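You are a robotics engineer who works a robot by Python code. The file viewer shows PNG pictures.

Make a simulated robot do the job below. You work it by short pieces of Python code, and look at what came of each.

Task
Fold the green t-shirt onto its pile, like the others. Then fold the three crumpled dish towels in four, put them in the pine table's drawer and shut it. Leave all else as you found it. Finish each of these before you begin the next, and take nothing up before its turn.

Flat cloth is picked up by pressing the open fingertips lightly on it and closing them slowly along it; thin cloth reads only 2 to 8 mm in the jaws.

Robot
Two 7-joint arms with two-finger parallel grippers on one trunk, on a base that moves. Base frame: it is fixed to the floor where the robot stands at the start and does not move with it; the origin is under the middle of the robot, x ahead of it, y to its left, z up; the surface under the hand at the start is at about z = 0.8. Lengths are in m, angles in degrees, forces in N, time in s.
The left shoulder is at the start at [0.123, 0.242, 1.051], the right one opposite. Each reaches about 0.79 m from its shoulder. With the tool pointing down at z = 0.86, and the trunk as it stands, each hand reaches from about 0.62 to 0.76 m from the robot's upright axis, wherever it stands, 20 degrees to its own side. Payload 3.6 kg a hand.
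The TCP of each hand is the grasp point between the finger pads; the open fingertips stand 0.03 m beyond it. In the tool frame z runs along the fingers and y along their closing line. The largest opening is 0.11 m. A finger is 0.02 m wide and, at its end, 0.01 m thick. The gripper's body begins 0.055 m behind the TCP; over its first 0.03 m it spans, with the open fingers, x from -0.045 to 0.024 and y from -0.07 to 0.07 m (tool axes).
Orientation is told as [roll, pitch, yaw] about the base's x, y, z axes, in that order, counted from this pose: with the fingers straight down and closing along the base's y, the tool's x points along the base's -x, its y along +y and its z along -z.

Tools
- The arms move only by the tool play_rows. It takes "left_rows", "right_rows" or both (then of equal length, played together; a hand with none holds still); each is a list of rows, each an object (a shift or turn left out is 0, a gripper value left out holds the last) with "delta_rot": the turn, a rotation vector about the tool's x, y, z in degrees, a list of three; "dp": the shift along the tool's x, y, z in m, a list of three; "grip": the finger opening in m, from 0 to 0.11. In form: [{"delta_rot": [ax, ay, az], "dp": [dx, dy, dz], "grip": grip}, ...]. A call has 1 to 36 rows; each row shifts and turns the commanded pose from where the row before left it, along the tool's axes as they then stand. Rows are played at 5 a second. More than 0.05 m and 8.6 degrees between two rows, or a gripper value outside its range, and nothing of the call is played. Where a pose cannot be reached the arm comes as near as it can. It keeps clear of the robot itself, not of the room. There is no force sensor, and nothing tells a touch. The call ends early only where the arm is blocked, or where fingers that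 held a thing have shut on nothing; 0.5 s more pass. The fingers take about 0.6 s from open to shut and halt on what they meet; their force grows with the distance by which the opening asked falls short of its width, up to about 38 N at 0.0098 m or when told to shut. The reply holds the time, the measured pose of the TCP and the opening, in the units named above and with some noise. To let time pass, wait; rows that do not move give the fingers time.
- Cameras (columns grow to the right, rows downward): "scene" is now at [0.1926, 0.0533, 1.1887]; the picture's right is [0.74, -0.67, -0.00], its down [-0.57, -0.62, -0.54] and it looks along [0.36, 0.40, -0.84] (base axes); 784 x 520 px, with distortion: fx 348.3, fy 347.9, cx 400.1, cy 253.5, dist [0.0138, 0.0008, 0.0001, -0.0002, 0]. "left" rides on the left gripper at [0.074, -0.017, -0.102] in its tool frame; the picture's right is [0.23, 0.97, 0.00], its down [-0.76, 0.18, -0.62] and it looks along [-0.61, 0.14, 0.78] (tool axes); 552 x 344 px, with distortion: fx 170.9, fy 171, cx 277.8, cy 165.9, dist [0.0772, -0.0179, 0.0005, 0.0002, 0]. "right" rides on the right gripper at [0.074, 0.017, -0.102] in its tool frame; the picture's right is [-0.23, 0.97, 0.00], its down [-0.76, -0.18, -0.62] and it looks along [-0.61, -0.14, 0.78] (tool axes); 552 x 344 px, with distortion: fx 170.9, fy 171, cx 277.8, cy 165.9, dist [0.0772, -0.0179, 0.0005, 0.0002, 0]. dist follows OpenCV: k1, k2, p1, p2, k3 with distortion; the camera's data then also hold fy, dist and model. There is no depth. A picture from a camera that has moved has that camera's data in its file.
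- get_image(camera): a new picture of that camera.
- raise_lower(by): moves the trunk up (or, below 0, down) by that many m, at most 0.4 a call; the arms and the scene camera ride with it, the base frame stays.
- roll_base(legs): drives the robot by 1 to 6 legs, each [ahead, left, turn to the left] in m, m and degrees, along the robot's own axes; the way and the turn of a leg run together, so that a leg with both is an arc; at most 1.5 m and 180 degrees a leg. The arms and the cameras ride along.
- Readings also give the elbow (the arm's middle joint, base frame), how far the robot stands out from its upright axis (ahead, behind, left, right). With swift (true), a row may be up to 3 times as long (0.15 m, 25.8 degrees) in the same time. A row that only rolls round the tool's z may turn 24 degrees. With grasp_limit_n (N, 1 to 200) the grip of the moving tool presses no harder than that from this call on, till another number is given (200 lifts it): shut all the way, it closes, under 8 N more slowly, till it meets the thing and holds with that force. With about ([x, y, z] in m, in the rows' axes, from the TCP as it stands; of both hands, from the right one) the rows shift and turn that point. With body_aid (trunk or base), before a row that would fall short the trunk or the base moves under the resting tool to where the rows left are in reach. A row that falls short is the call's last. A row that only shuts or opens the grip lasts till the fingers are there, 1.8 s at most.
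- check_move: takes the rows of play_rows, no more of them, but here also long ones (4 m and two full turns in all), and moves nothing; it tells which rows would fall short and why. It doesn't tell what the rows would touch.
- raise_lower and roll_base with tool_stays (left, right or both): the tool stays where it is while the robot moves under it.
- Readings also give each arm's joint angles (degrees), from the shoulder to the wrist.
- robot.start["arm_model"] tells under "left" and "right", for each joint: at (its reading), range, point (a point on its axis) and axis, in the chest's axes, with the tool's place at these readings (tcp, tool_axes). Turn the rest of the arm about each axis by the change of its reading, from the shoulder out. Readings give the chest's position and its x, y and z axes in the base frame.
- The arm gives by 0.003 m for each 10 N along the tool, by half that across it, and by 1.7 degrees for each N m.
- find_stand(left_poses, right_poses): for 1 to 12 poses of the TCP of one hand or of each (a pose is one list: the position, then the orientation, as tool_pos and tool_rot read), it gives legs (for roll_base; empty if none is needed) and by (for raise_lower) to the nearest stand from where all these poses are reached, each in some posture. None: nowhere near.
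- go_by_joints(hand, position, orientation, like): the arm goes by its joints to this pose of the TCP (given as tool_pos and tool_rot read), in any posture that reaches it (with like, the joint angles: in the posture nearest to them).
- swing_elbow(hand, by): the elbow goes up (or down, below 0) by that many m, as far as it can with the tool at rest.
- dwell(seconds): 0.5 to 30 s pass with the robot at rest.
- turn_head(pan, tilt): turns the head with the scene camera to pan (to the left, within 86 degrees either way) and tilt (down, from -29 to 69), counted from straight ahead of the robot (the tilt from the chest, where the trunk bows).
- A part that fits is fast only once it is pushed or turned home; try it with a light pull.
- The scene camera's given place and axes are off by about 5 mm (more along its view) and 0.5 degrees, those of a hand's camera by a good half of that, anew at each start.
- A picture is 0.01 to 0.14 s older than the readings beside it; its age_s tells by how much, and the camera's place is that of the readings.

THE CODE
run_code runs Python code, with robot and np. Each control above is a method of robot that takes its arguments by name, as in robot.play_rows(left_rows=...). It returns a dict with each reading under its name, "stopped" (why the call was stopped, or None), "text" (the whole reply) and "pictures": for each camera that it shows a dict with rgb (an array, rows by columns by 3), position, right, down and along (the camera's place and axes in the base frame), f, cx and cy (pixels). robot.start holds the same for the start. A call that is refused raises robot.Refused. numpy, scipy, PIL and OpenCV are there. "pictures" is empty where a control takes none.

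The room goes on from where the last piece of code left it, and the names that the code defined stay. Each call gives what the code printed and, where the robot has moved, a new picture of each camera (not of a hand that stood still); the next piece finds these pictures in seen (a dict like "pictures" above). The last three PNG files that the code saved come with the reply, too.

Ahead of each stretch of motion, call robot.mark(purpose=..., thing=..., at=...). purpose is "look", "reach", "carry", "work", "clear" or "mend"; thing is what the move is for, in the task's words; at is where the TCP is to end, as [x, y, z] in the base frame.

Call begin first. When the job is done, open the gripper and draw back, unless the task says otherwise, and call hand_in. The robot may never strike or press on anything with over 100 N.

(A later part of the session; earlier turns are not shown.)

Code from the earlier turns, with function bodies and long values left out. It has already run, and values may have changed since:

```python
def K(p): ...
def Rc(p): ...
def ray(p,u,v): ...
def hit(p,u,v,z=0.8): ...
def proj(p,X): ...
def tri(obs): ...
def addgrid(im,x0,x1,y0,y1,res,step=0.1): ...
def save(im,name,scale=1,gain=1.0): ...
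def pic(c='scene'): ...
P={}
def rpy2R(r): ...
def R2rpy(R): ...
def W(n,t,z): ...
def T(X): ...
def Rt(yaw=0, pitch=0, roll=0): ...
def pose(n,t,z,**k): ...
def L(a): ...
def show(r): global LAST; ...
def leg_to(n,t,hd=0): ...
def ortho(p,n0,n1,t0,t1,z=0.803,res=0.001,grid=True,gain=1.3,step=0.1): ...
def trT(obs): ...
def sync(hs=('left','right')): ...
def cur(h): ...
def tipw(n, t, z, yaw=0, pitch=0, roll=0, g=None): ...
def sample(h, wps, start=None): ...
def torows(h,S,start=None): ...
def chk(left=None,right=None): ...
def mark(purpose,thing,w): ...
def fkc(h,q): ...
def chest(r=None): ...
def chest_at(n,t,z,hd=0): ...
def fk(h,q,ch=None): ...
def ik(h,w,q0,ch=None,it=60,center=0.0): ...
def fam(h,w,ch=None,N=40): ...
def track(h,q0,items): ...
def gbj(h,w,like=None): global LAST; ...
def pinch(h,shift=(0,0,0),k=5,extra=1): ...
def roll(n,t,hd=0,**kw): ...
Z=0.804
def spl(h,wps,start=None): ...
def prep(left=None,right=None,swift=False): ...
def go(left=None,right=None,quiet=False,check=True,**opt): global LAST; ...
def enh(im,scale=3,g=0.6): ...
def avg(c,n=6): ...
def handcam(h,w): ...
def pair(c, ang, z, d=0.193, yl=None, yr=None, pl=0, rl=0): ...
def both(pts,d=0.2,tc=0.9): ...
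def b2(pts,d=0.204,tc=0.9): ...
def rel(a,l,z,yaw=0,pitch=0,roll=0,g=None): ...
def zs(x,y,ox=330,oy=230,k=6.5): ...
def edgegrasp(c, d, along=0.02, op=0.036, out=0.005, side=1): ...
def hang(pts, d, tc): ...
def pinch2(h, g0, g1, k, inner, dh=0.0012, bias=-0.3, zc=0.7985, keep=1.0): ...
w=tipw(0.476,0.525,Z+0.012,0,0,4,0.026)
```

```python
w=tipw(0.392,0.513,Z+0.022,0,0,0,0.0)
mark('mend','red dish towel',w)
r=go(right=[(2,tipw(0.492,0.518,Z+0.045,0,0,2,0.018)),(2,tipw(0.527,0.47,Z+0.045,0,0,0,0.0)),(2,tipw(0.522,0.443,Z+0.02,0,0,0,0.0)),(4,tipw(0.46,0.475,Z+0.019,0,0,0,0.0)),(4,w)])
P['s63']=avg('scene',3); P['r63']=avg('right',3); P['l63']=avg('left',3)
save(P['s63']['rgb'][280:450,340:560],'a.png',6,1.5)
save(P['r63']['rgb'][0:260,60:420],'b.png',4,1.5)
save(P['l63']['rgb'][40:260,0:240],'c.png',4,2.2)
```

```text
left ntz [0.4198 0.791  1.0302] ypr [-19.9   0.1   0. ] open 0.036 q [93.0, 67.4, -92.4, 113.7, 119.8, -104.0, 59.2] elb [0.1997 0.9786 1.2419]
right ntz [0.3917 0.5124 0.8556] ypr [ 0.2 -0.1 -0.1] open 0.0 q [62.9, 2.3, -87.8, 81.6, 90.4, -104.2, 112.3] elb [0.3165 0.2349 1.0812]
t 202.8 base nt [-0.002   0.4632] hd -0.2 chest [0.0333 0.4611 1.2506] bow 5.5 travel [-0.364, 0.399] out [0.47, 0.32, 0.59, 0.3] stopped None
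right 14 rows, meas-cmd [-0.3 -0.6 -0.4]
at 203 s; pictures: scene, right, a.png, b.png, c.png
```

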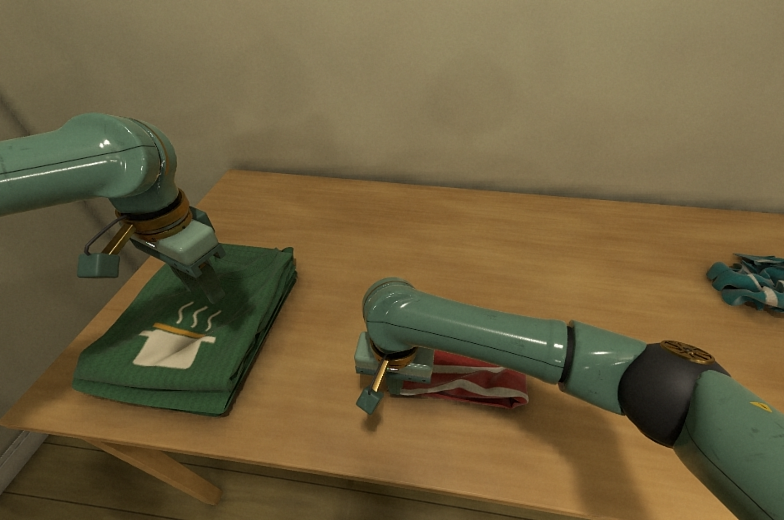

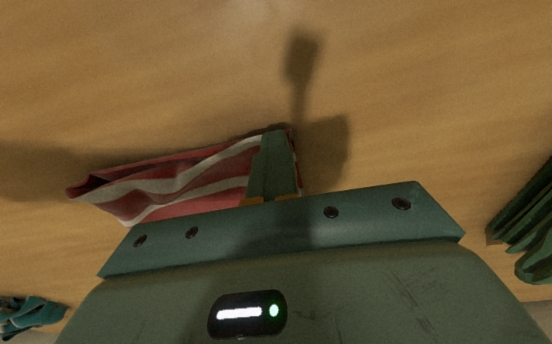

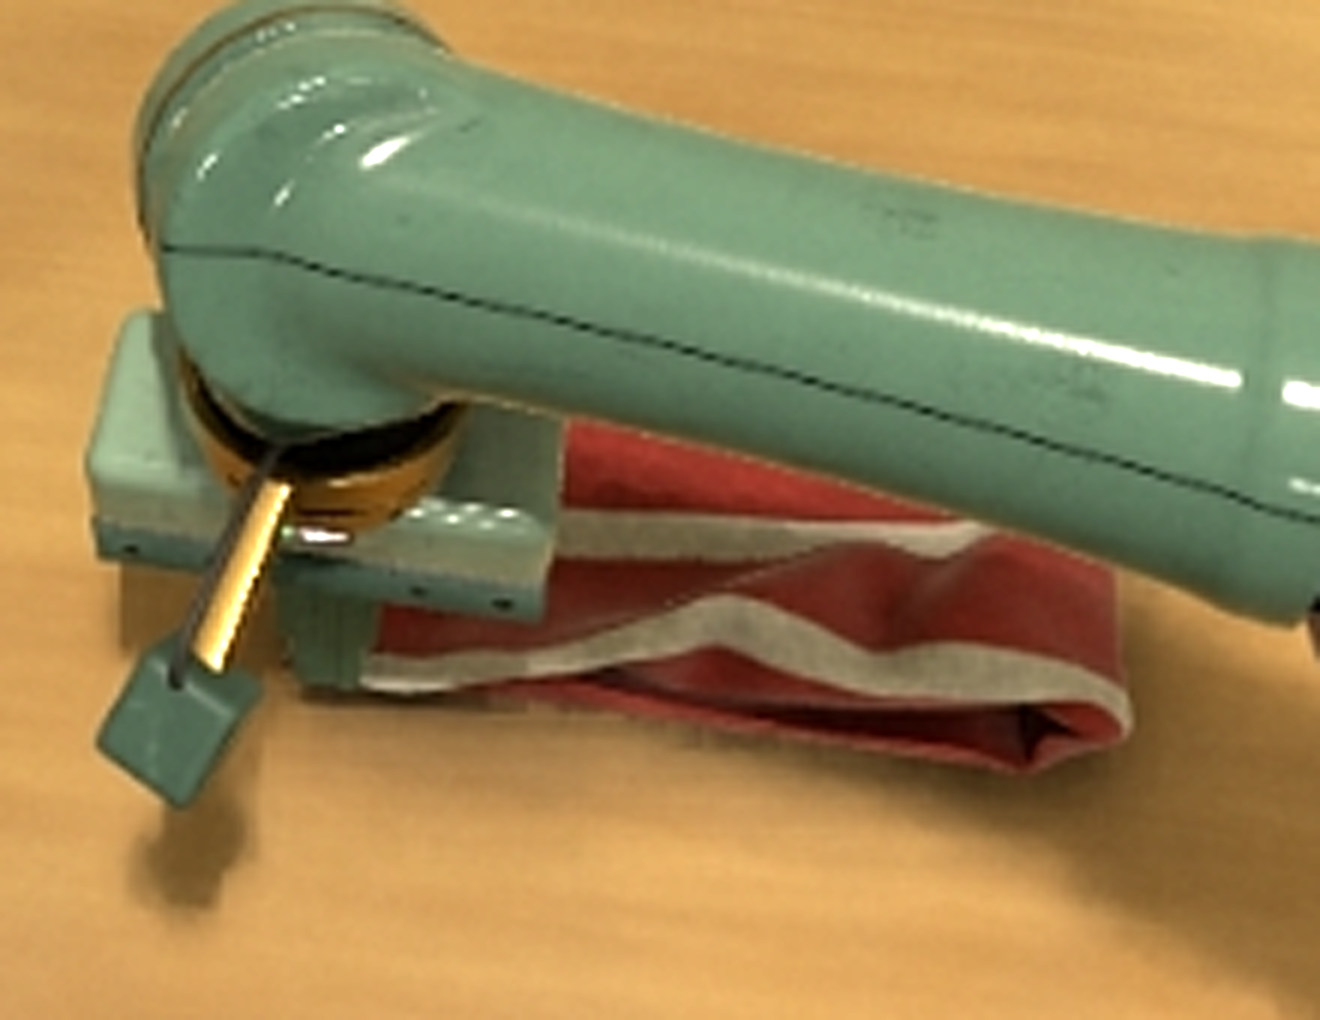

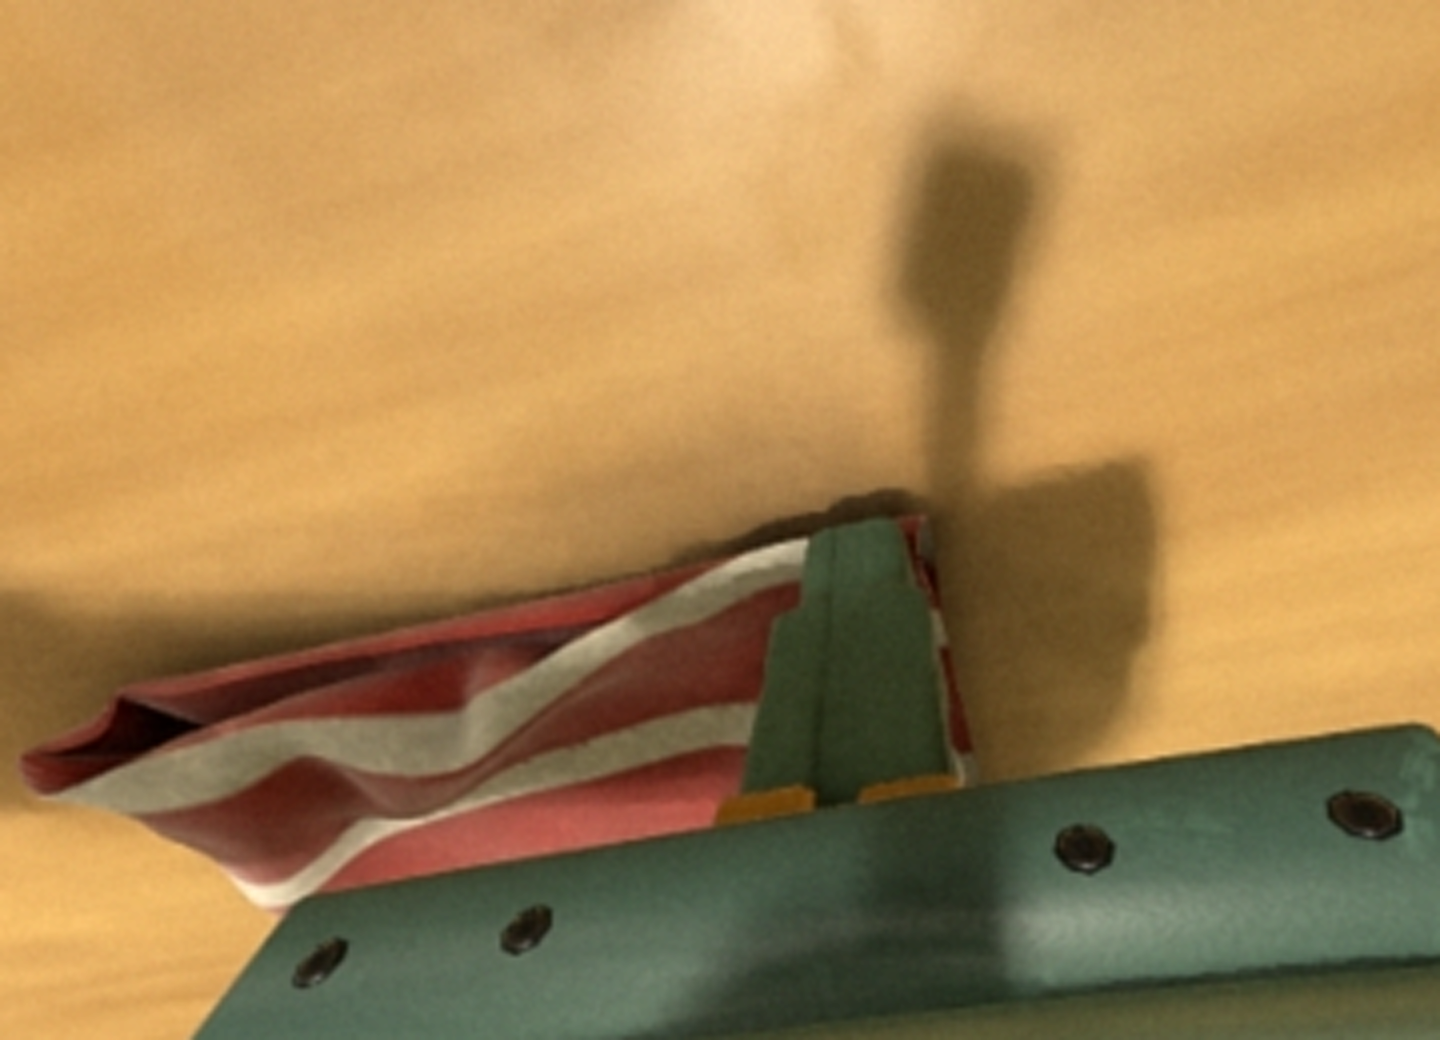

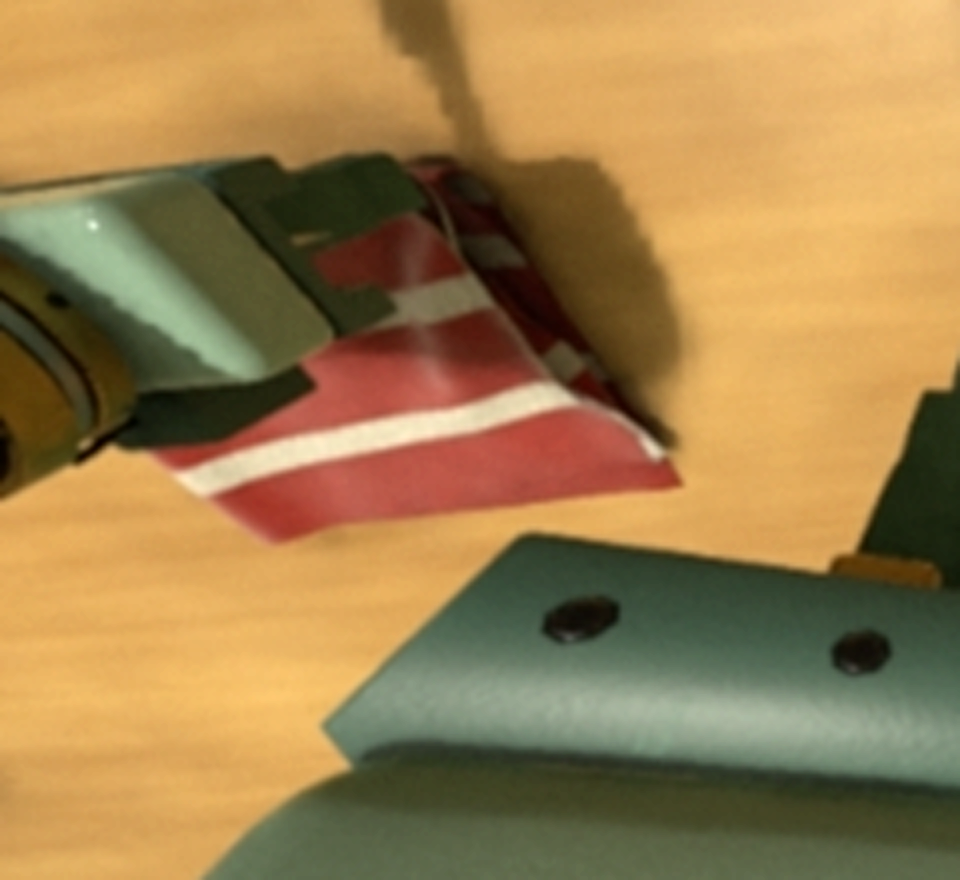

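```python
w=[0.43,0.20,1.04,0,0,0,0.036]
mark('clear','red dish towel',w)
r=go(right=[(2,tipw(0.388,0.515,Z+0.07,0,0,0,0.004)),(3,[0.40,0.45,0.99,0,0,0,0.02]),(6,w)])
P['s64']=avg('scene',3); P['r64']=avg('right',3); P['l64']=avg('left',3)
save(P['s64']['rgb'][280:450,340:560],'a.png',6,1.5)
save(ortho(P['s64'],0.34,0.62,0.22,0.58,0.812,0.0004,step=0.05),'b.png')
save(P['l64']['rgb'][40:260,0:240],'c.png',4,2.2)
```

```text
left ntz [0.4199 0.7914 1.0299] ypr [-19.9   0.1   0. ] open 0.036 q [93.0, 67.4, -92.4, 113.6, 119.7, -103.9, 59.1] elb [0.1997 0.9786 1.2419]
right ntz [0.4299 0.1991 1.0394] ypr [-0.1  0.1 -0.1] open 0.035 q [78.6, 55.5, -72.7, 113.6, 123.0, -119.3, 96.7] elb [ 0.2452 -0.0236  1.2   ]
t 205.7 base nt [-0.002   0.4633] hd -0.2 chest [0.0333 0.4611 1.2511] bow 5.5 travel [-0.364, 0.399] out [0.49, 0.32, 0.59, 0.55] stopped None
right 12 rows, meas-cmd [-0.1 -0.9 -0.6]
at 206 s; pictures: scene, right, a.png, b.png, c.png
```

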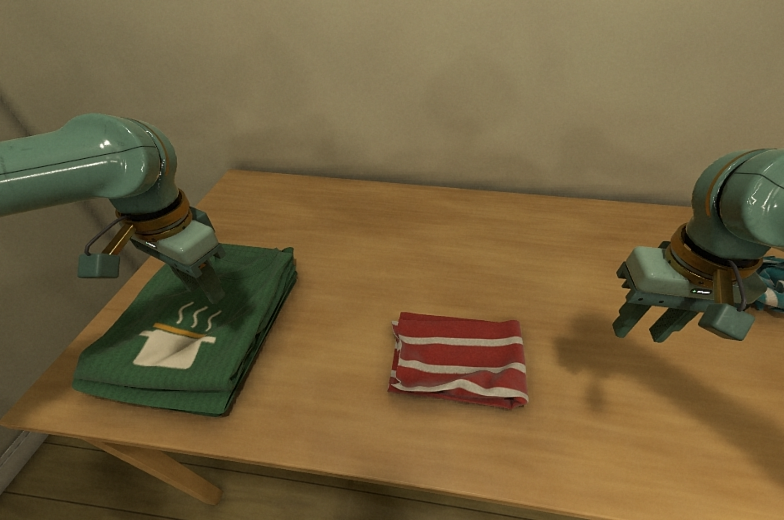

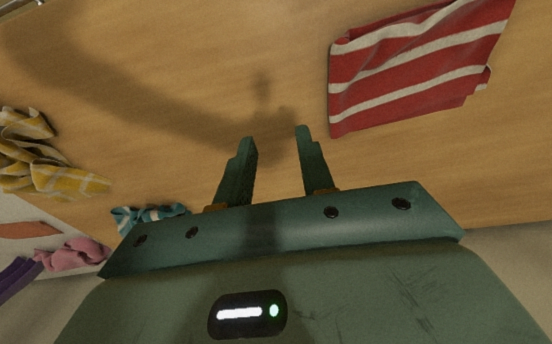

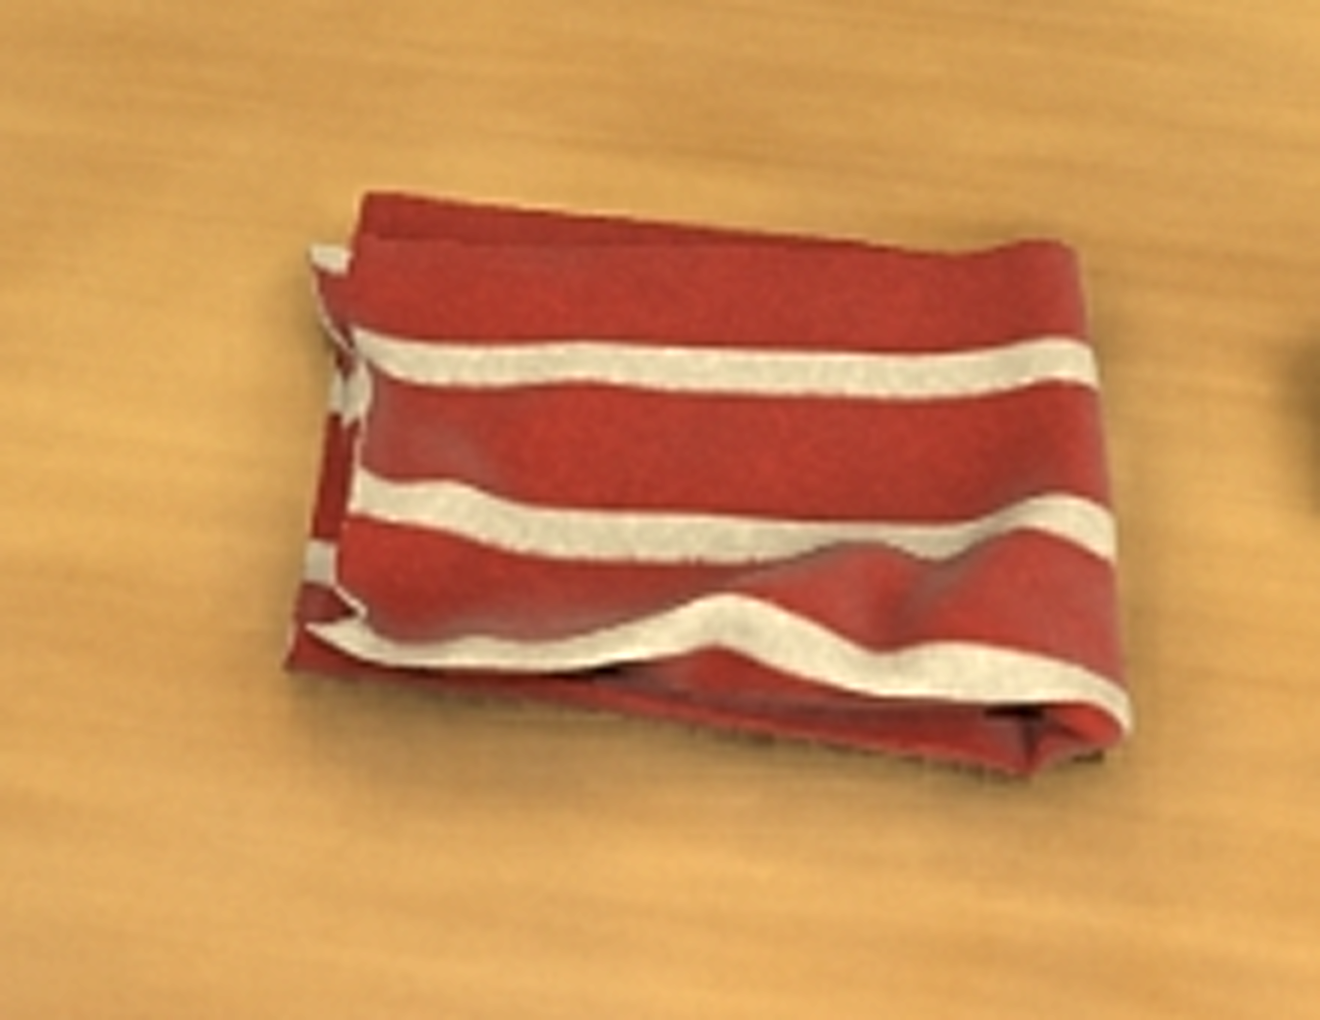

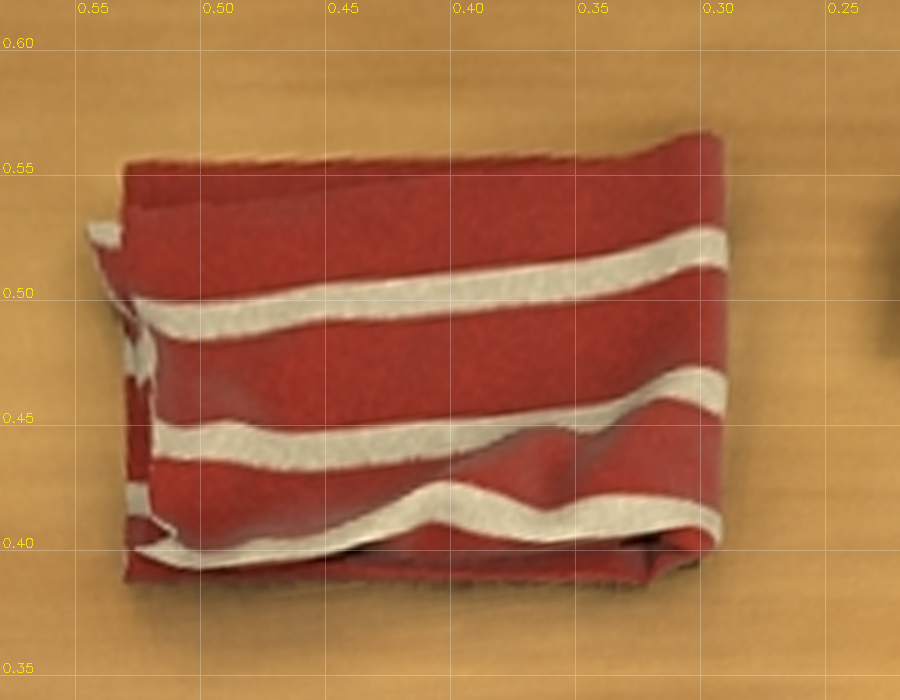

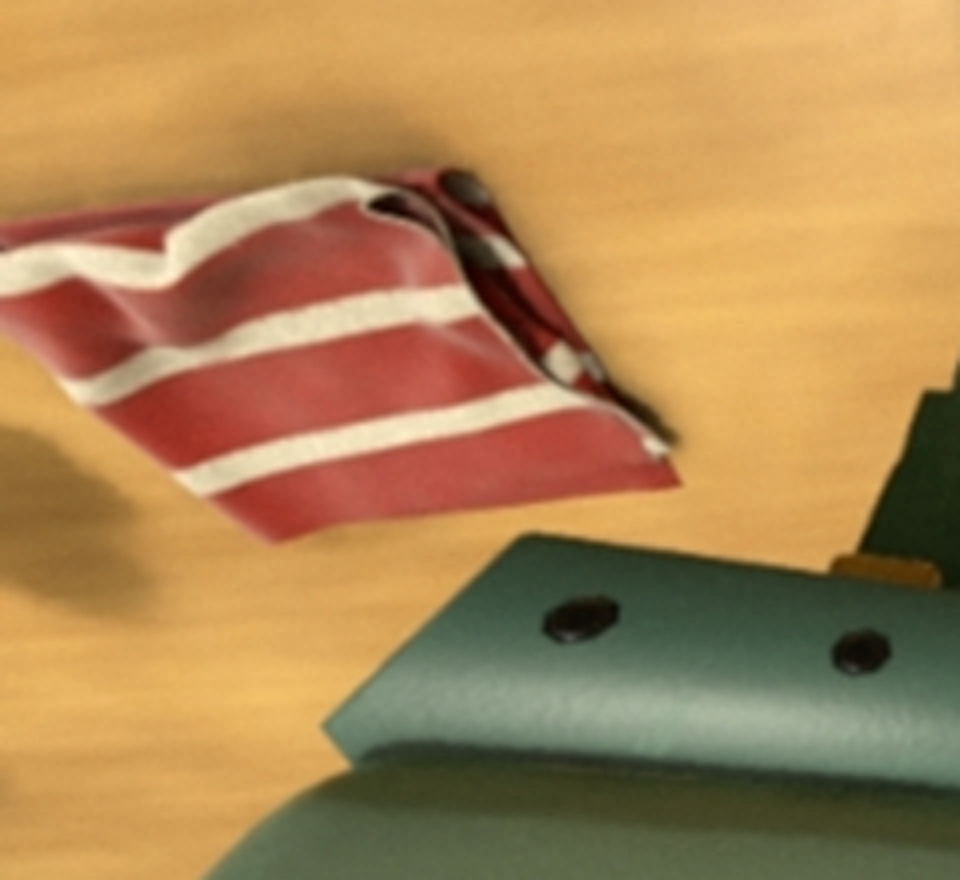

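```python
mark('reach','yellow dish towel',[0.43,-0.44,1.04])
r=roll(0.0,-0.17)
r=robot.turn_head(pan=-20,tilt=52); LAST=r
P['s65']=avg('scene',4); P['r65']=avg('right',4); P['l65']=avg('left',4)
save(P['s65']['rgb'],'a.png',2,1.3)
save(P['r65']['rgb'],'b.png',3,1.4)
save(P['l65']['rgb'],'c.png',2,1.6)
```

```text
left ntz [0.4224 0.1599 1.0304] ypr [-19.7  -0.    0.1] open 0.036 q [93.0, 67.4, -92.4, 113.7, 119.7, -103.9, 59.1] elb [0.2015 0.3481 1.2421]
right ntz [ 0.4346 -0.4318  1.0391] ypr [0.1 0.1 0. ] open 0.035 q [78.7, 55.5, -72.8, 113.7, 123.0, -119.3, 96.8] elb [ 0.2511 -0.654   1.2   ]
t 209.6 base nt [ 0.0037 -0.1694] hd 0.3 chest [ 0.0372 -0.1719  1.2512] bow 5.5 travel [-0.365, 0.399] out [0.49, 0.32, 0.58, 0.56] stopped None
at 211 s; pictures: scene, right, left, a.png, b.png, c.png
```

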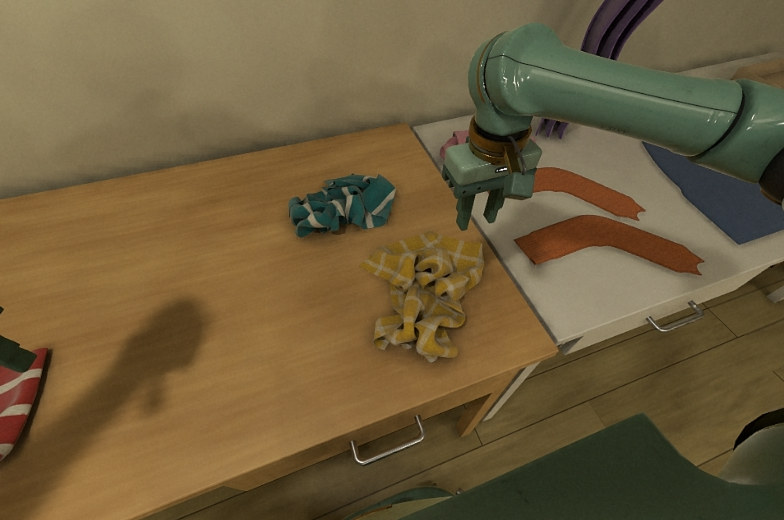

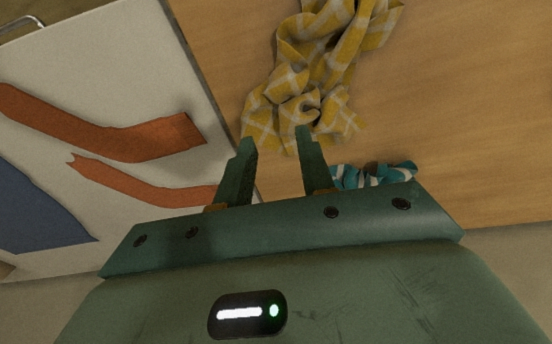

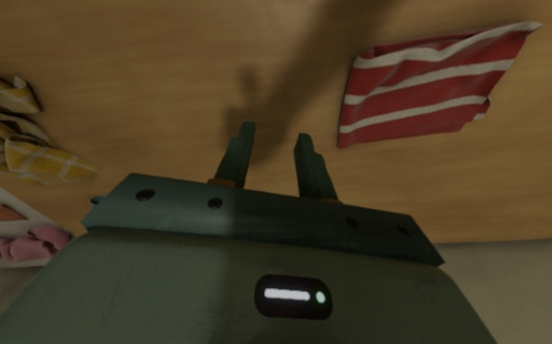

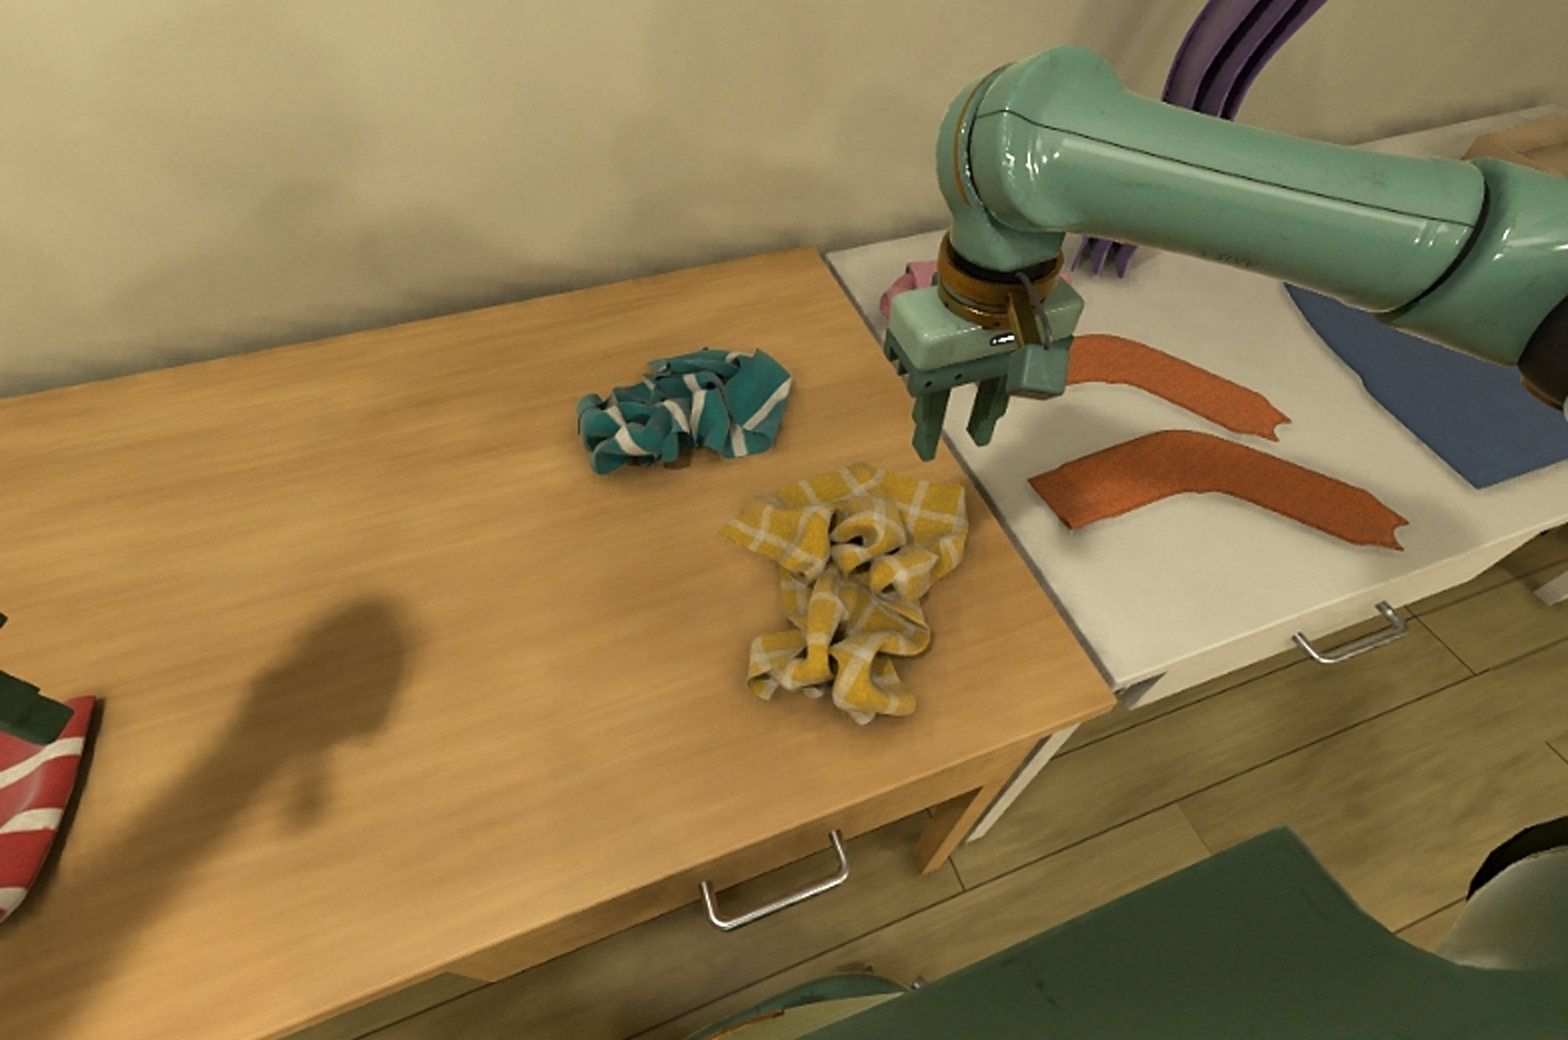

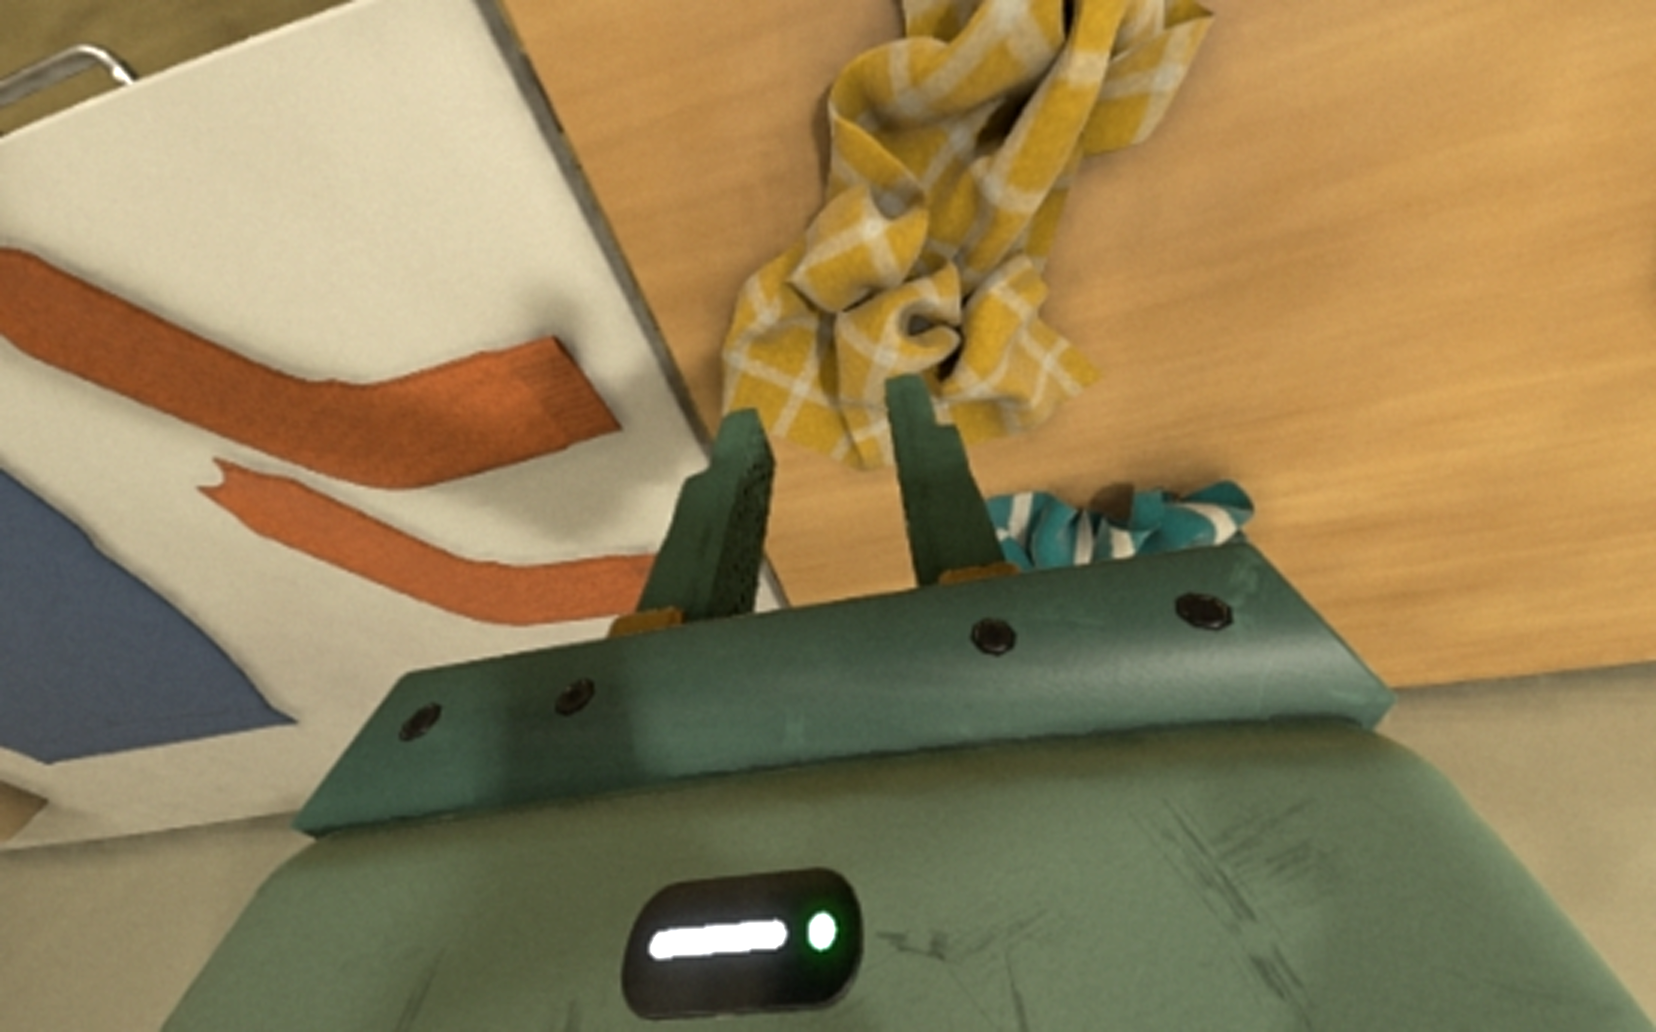

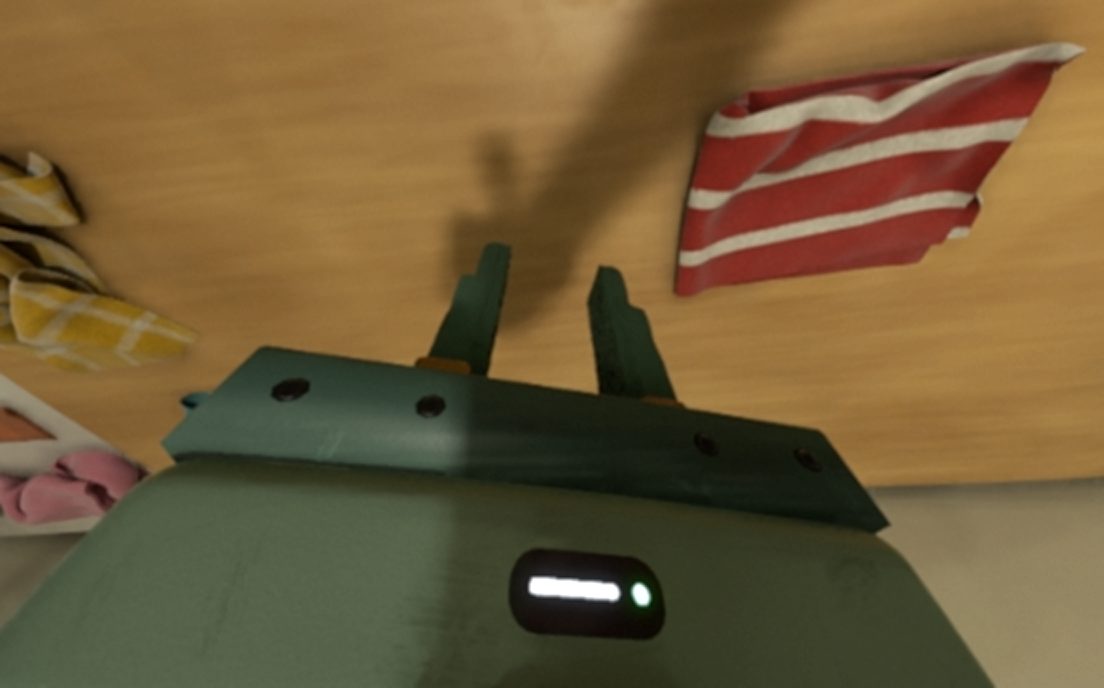

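```python
P['s65']=avg('scene',8); P['r65']=avg('right',8)
save(enh(P['s65']['rgb'][220:372,350:500],8,0.9),'a.png')
save(enh(P['r65']['rgb'][0:170,225:415],7,0.9),'b.png')
save(ortho(P['s65'],0.28,0.64,-0.56,-0.20,0.808,0.0003,step=0.05,gain=1.5),'c.png')
```

```text
at 211 s; pictures: a.png, b.png, c.png
```

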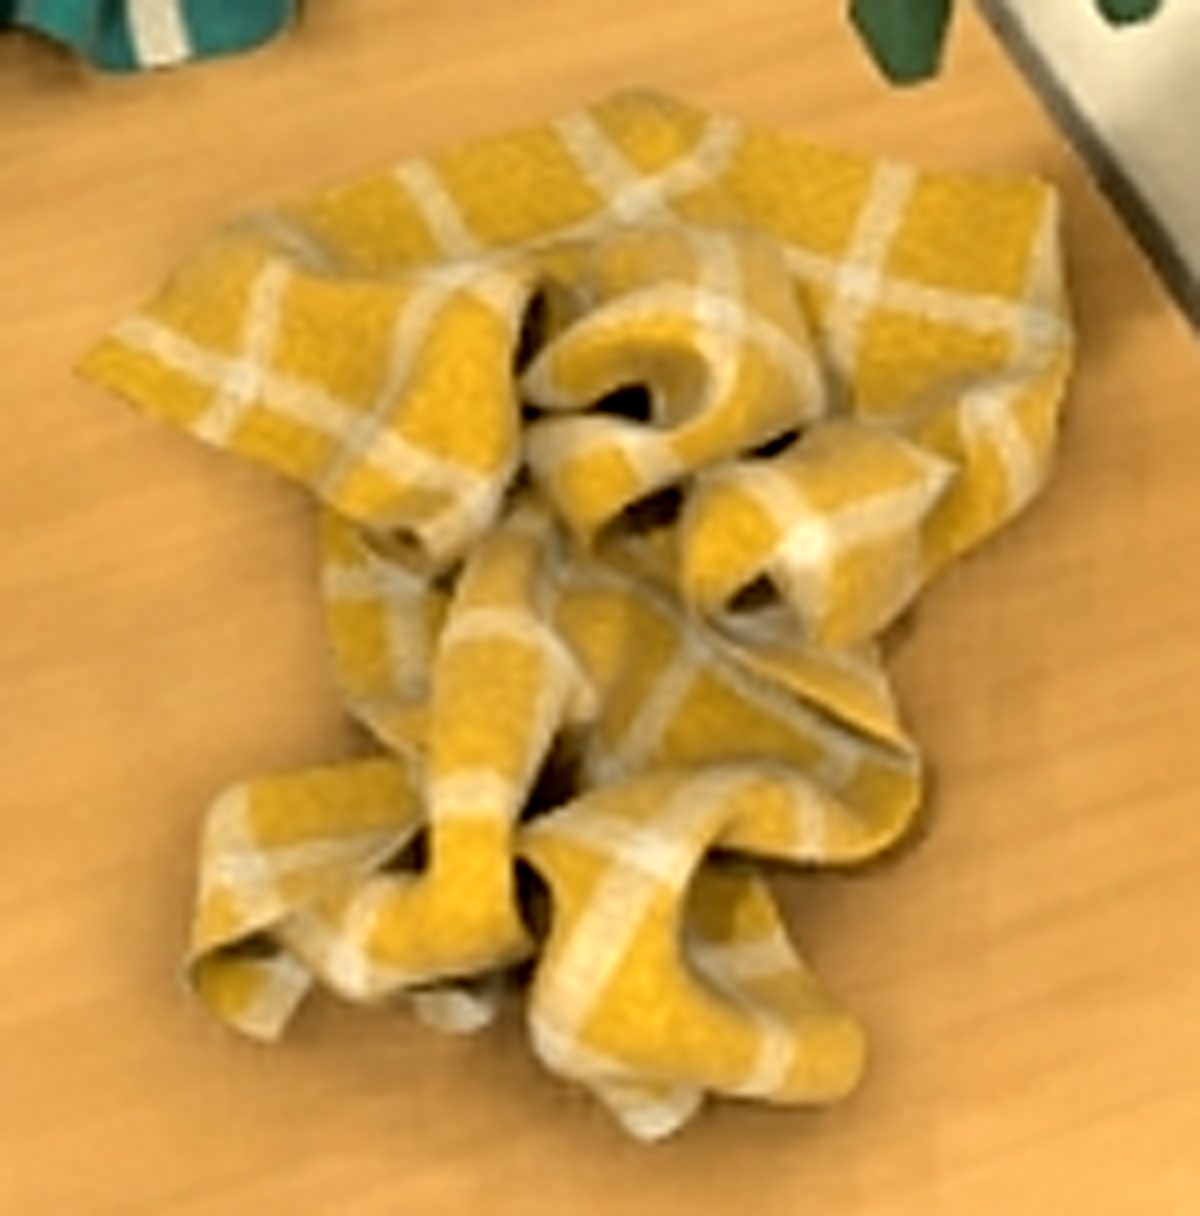

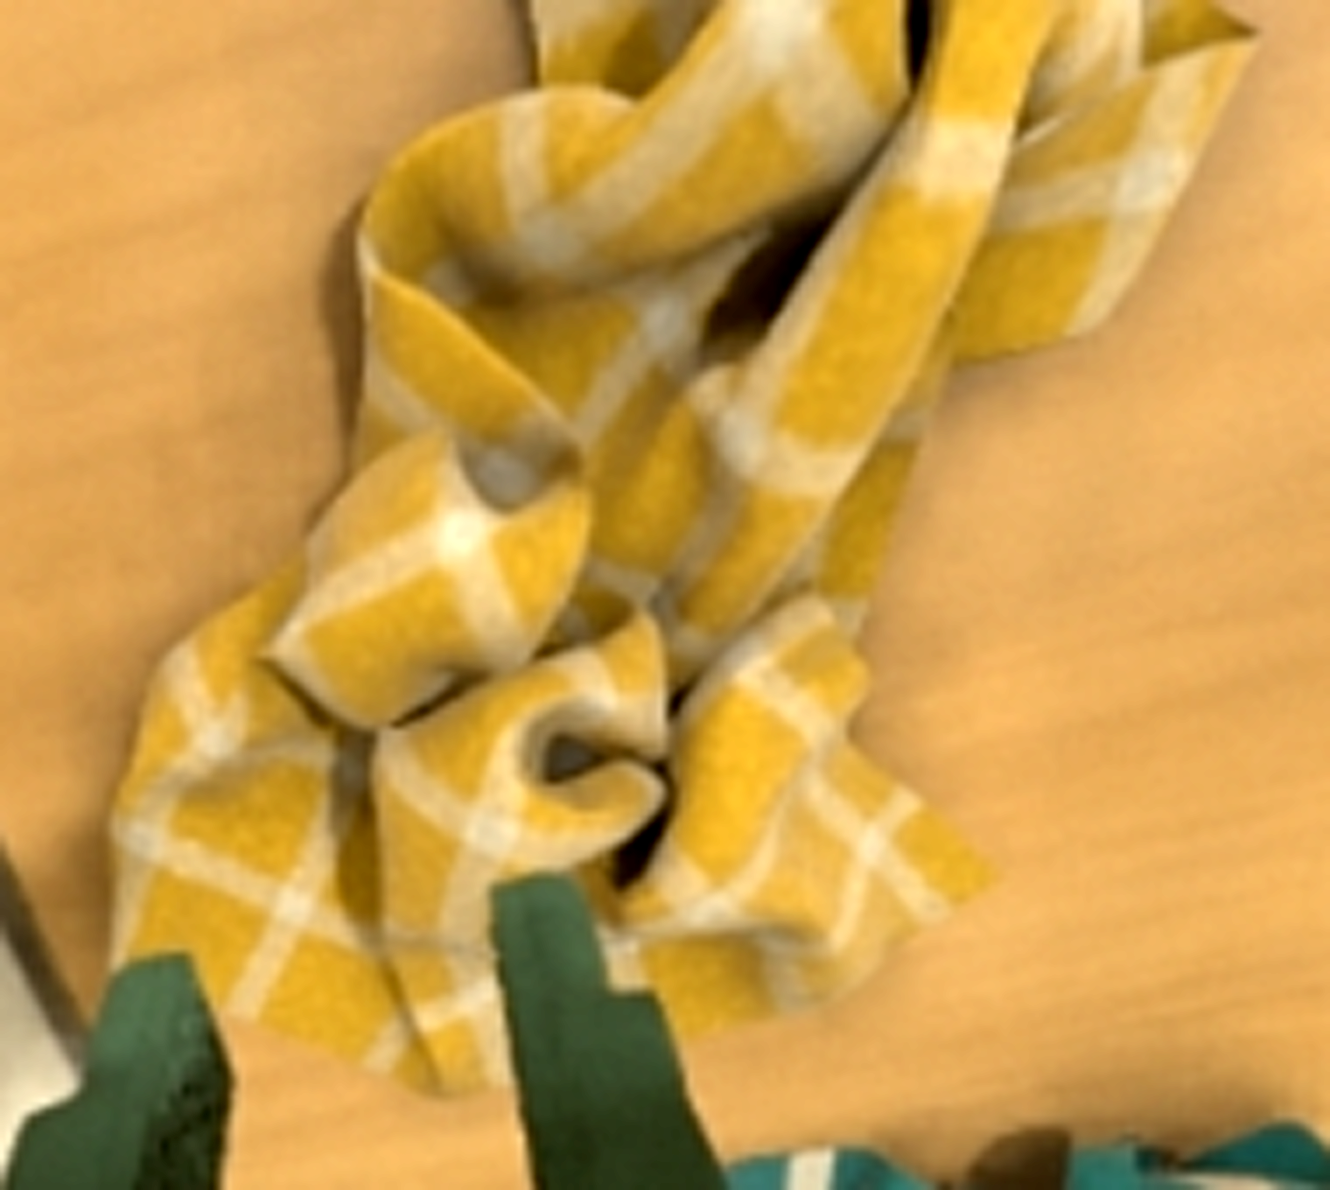

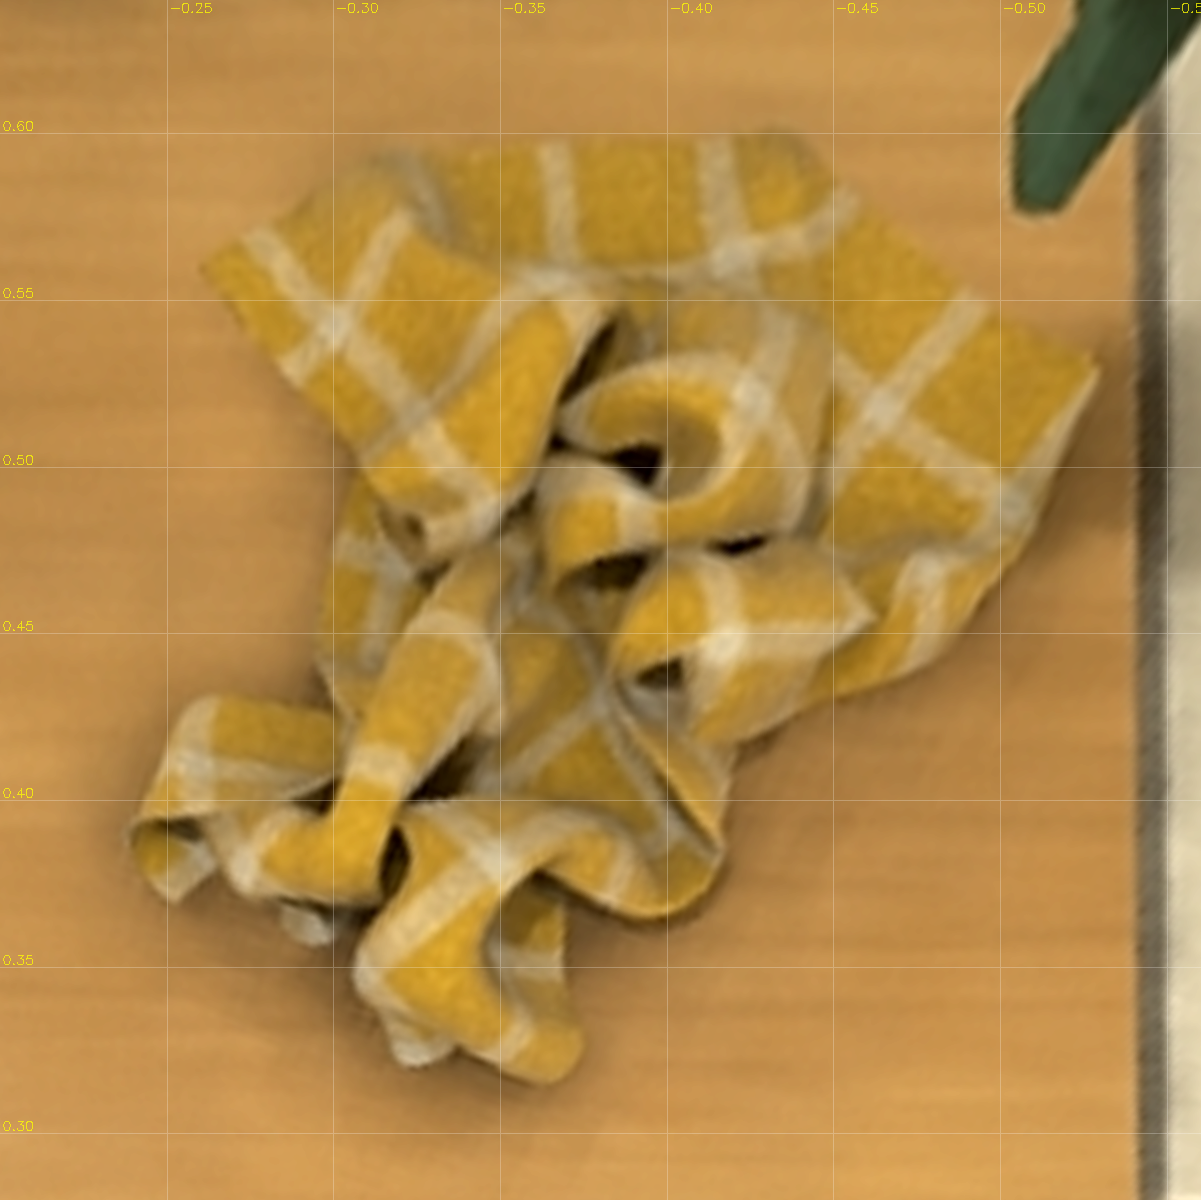

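```python
print('corner',T(hit(P['s65'],350+72/8,220+375/8,0.804)),T(hit(P['r65'],225+1003/7,878/7,0.804)), T(hit(P['l65'],198/2,335/2,0.804)))
print('edge pt',T(hit(P['s65'],350+320/8,220+495/8,0.806)),T(hit(P['r65'],225+848/7,738/7,0.806)))
print([ (j['range']) for j in robot.start['arm_model']['left']['joints']] if 'joints' in robot.start['arm_model']['left'] else robot.start['arm_model']['left'])
```

```text
corner [ 0.5601 -0.2602  0.804 ] [ 0.5611 -0.2672  0.804 ] [ 0.564  -0.2756  0.804 ]
edge pt [ 0.5013 -0.3088  0.806 ] [ 0.5066 -0.3128  0.806 ]
{'at': [39.6, 133.38, -30.19, 125.51, 147.15, -80.9, 31.62], 'range': [[-66.0, 170.0], [-23.0, 147.0], [-147.0, 147.0], [2.0, 144.0], [-164.0, 164.0], [-164.0, 164.0], [-172.0, 172.0]], 'point': [[0.0194, 0.1734, 0.0002], [0.0194, 0.2415, 0.0002], [-0.0217, 0.3095, 0.0497], [-0.0911, 0.4783, 0.1732], [0.0046, 0.4884, 0.1822], [0.1977, 0.4608, 0.1651], [0.2135, 0.4604, 0.1124]], 'axis': [[0.0001, -1.0, -0.0002], [0.7702, -0.0001, 0.6378], [0.4382, -0.7266, -0.5292], [0.0134, 0.5939, -0.8044], [-0.9862, 0.1409, 0.0876], [-0.5806, -0.7337, 0.353], [-0.2879, 0.0069, 0.9576]], 'slides': [False, False, False, False, False, False, False], 'tcp': [0.2524, 0.4595, -0.0169], 'tool_axes': [[-0.9577, 0.0005, -0.2879], [0.0025, 1.0, -0.0064], [0.2879, -0.0069, -0.9576]]}
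at 211 s; pictures: none, as the robot has not moved
```

```python
g,yw,w_=edgegrasp((0.561,-0.266),(-0.056,-0.046),0.018,0.036,0.005,1); print(g,yw)
ch=chest_at(0,-0.34,1.25)
q0=LAST['left_joint angles']
track('left',q0,[(ch,[0.46,-0.1,1.0,-60,0,0]),(ch,[0.52,-0.22,0.95,-110,0,0]),(ch,tipw(g[0],g[1],0.86,yw)),(ch,tipw(g[0],g[1],0.801,yw)),(ch,tipw(0.52,-0.25,1.0,-120)),(ch,tipw(0.48,-0.12,1.25,-90))])
```

```text
[ 0.5553 -0.2875] -140.5993393365206
left [  0.46  -0.1    1.   -60.     0.     0.  ] q [  84.   50.  -85.  106.  115. -107.   30.] e 0.0001 elb [0.28 0.12 1.2 ]
left [   0.52   -0.22    0.95 -110.      0.      0.  ] q [  77.   25.  -81.   82.  107. -107.  -19.] e 0.0001 elb [0.34 0.   1.16]
left [   0.56   -0.29    0.89 -140.6     0.      0.  ] q [  68.    5.  -71.   55.   92. -105.  -61.] e 0.0001 elb [ 0.34 -0.1   1.11]
left [   0.56   -0.29    0.83 -140.6     0.      0.  ] q [ 62.  -0. -65.  43.  79. -97. -72.] e 0.0001 elb [ 0.32 -0.13  1.09]
left [   0.52   -0.25    1.03 -120.      0.      0.  ] q [  87.   21.  -83.   83.  119. -114.  -21.] e 0.0001 elb [ 0.36 -0.01  1.21]
left [  0.48  -0.12   1.28 -90.     0.     0.  ] q [ 129.   38.  -99.   86.  163. -130.    6.] e 0.0 elb [0.28 0.07 1.39]
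at 211 s; pictures: none, as the robot has not moved
```

```python
w=tipw(g[0],g[1],0.855,yw,0,0,0.036)
mark('reach','yellow dish towel',w)
r=roll(0.0,-0.335)
r=go(left=[(7,[0.51,-0.17,0.985,-85,0,0,0.036]),(8,w)])
P['s66']=avg('scene',3); P['l66']=avg('left',5)
save(enh(P['l66']['rgb'][0:240,120:440],4,0.9),'a.png')
save(ortho(P['l66'],0.46,0.64,-0.38,-0.20,0.804,0.0002,step=0.02,gain=1.5),'b.png')
```

```text
left ntz [ 0.4205 -0.0111  1.0302] ypr [-20.    0.1  -0. ] open 0.036 q [93.0, 67.4, -92.4, 113.6, 119.8, -103.9, 59.1] elb [0.201  0.1785 1.242 ]
right ntz [ 0.4293 -0.6026  1.0392] ypr [-0.3  0.1 -0.1] open 0.035 q [78.7, 55.5, -72.8, 113.7, 123.0, -119.3, 96.9] elb [ 0.2448 -0.8239  1.1999]
t 212.8 base nt [ 0.001  -0.3407] hd -0.3 chest [ 0.0334 -0.3404  1.2512] bow 5.5 travel [-0.365, 0.399] out [0.49, 0.32, 0.59, 0.56] stopped None
left ntz [ 0.5549 -0.2867  0.885 ] ypr [-140.6   -0.     0. ] open 0.036 q [72.1, 5.7, -80.6, 53.1, 97.0, -97.7, -63.4] elb [ 0.3427 -0.0967  1.1298]
right ntz [ 0.4293 -0.6011  1.0395] ypr [-0.2  0.1 -0.1] open 0.035 q [78.7, 55.5, -72.8, 113.7, 123.0, -119.3, 96.9] elb [ 0.2448 -0.8228  1.2001]
t 216.6 base nt [ 0.001  -0.3402] hd -0.3 chest [ 0.0332 -0.339   1.2513] bow 5.5 travel [-0.365, 0.399] out [0.63, 0.32, 0.32, 0.55] stopped None
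left 16 rows, meas-cmd [-0.5  0.8 -0. ]
at 217 s; pictures: scene, right, left, a.png, b.png
```

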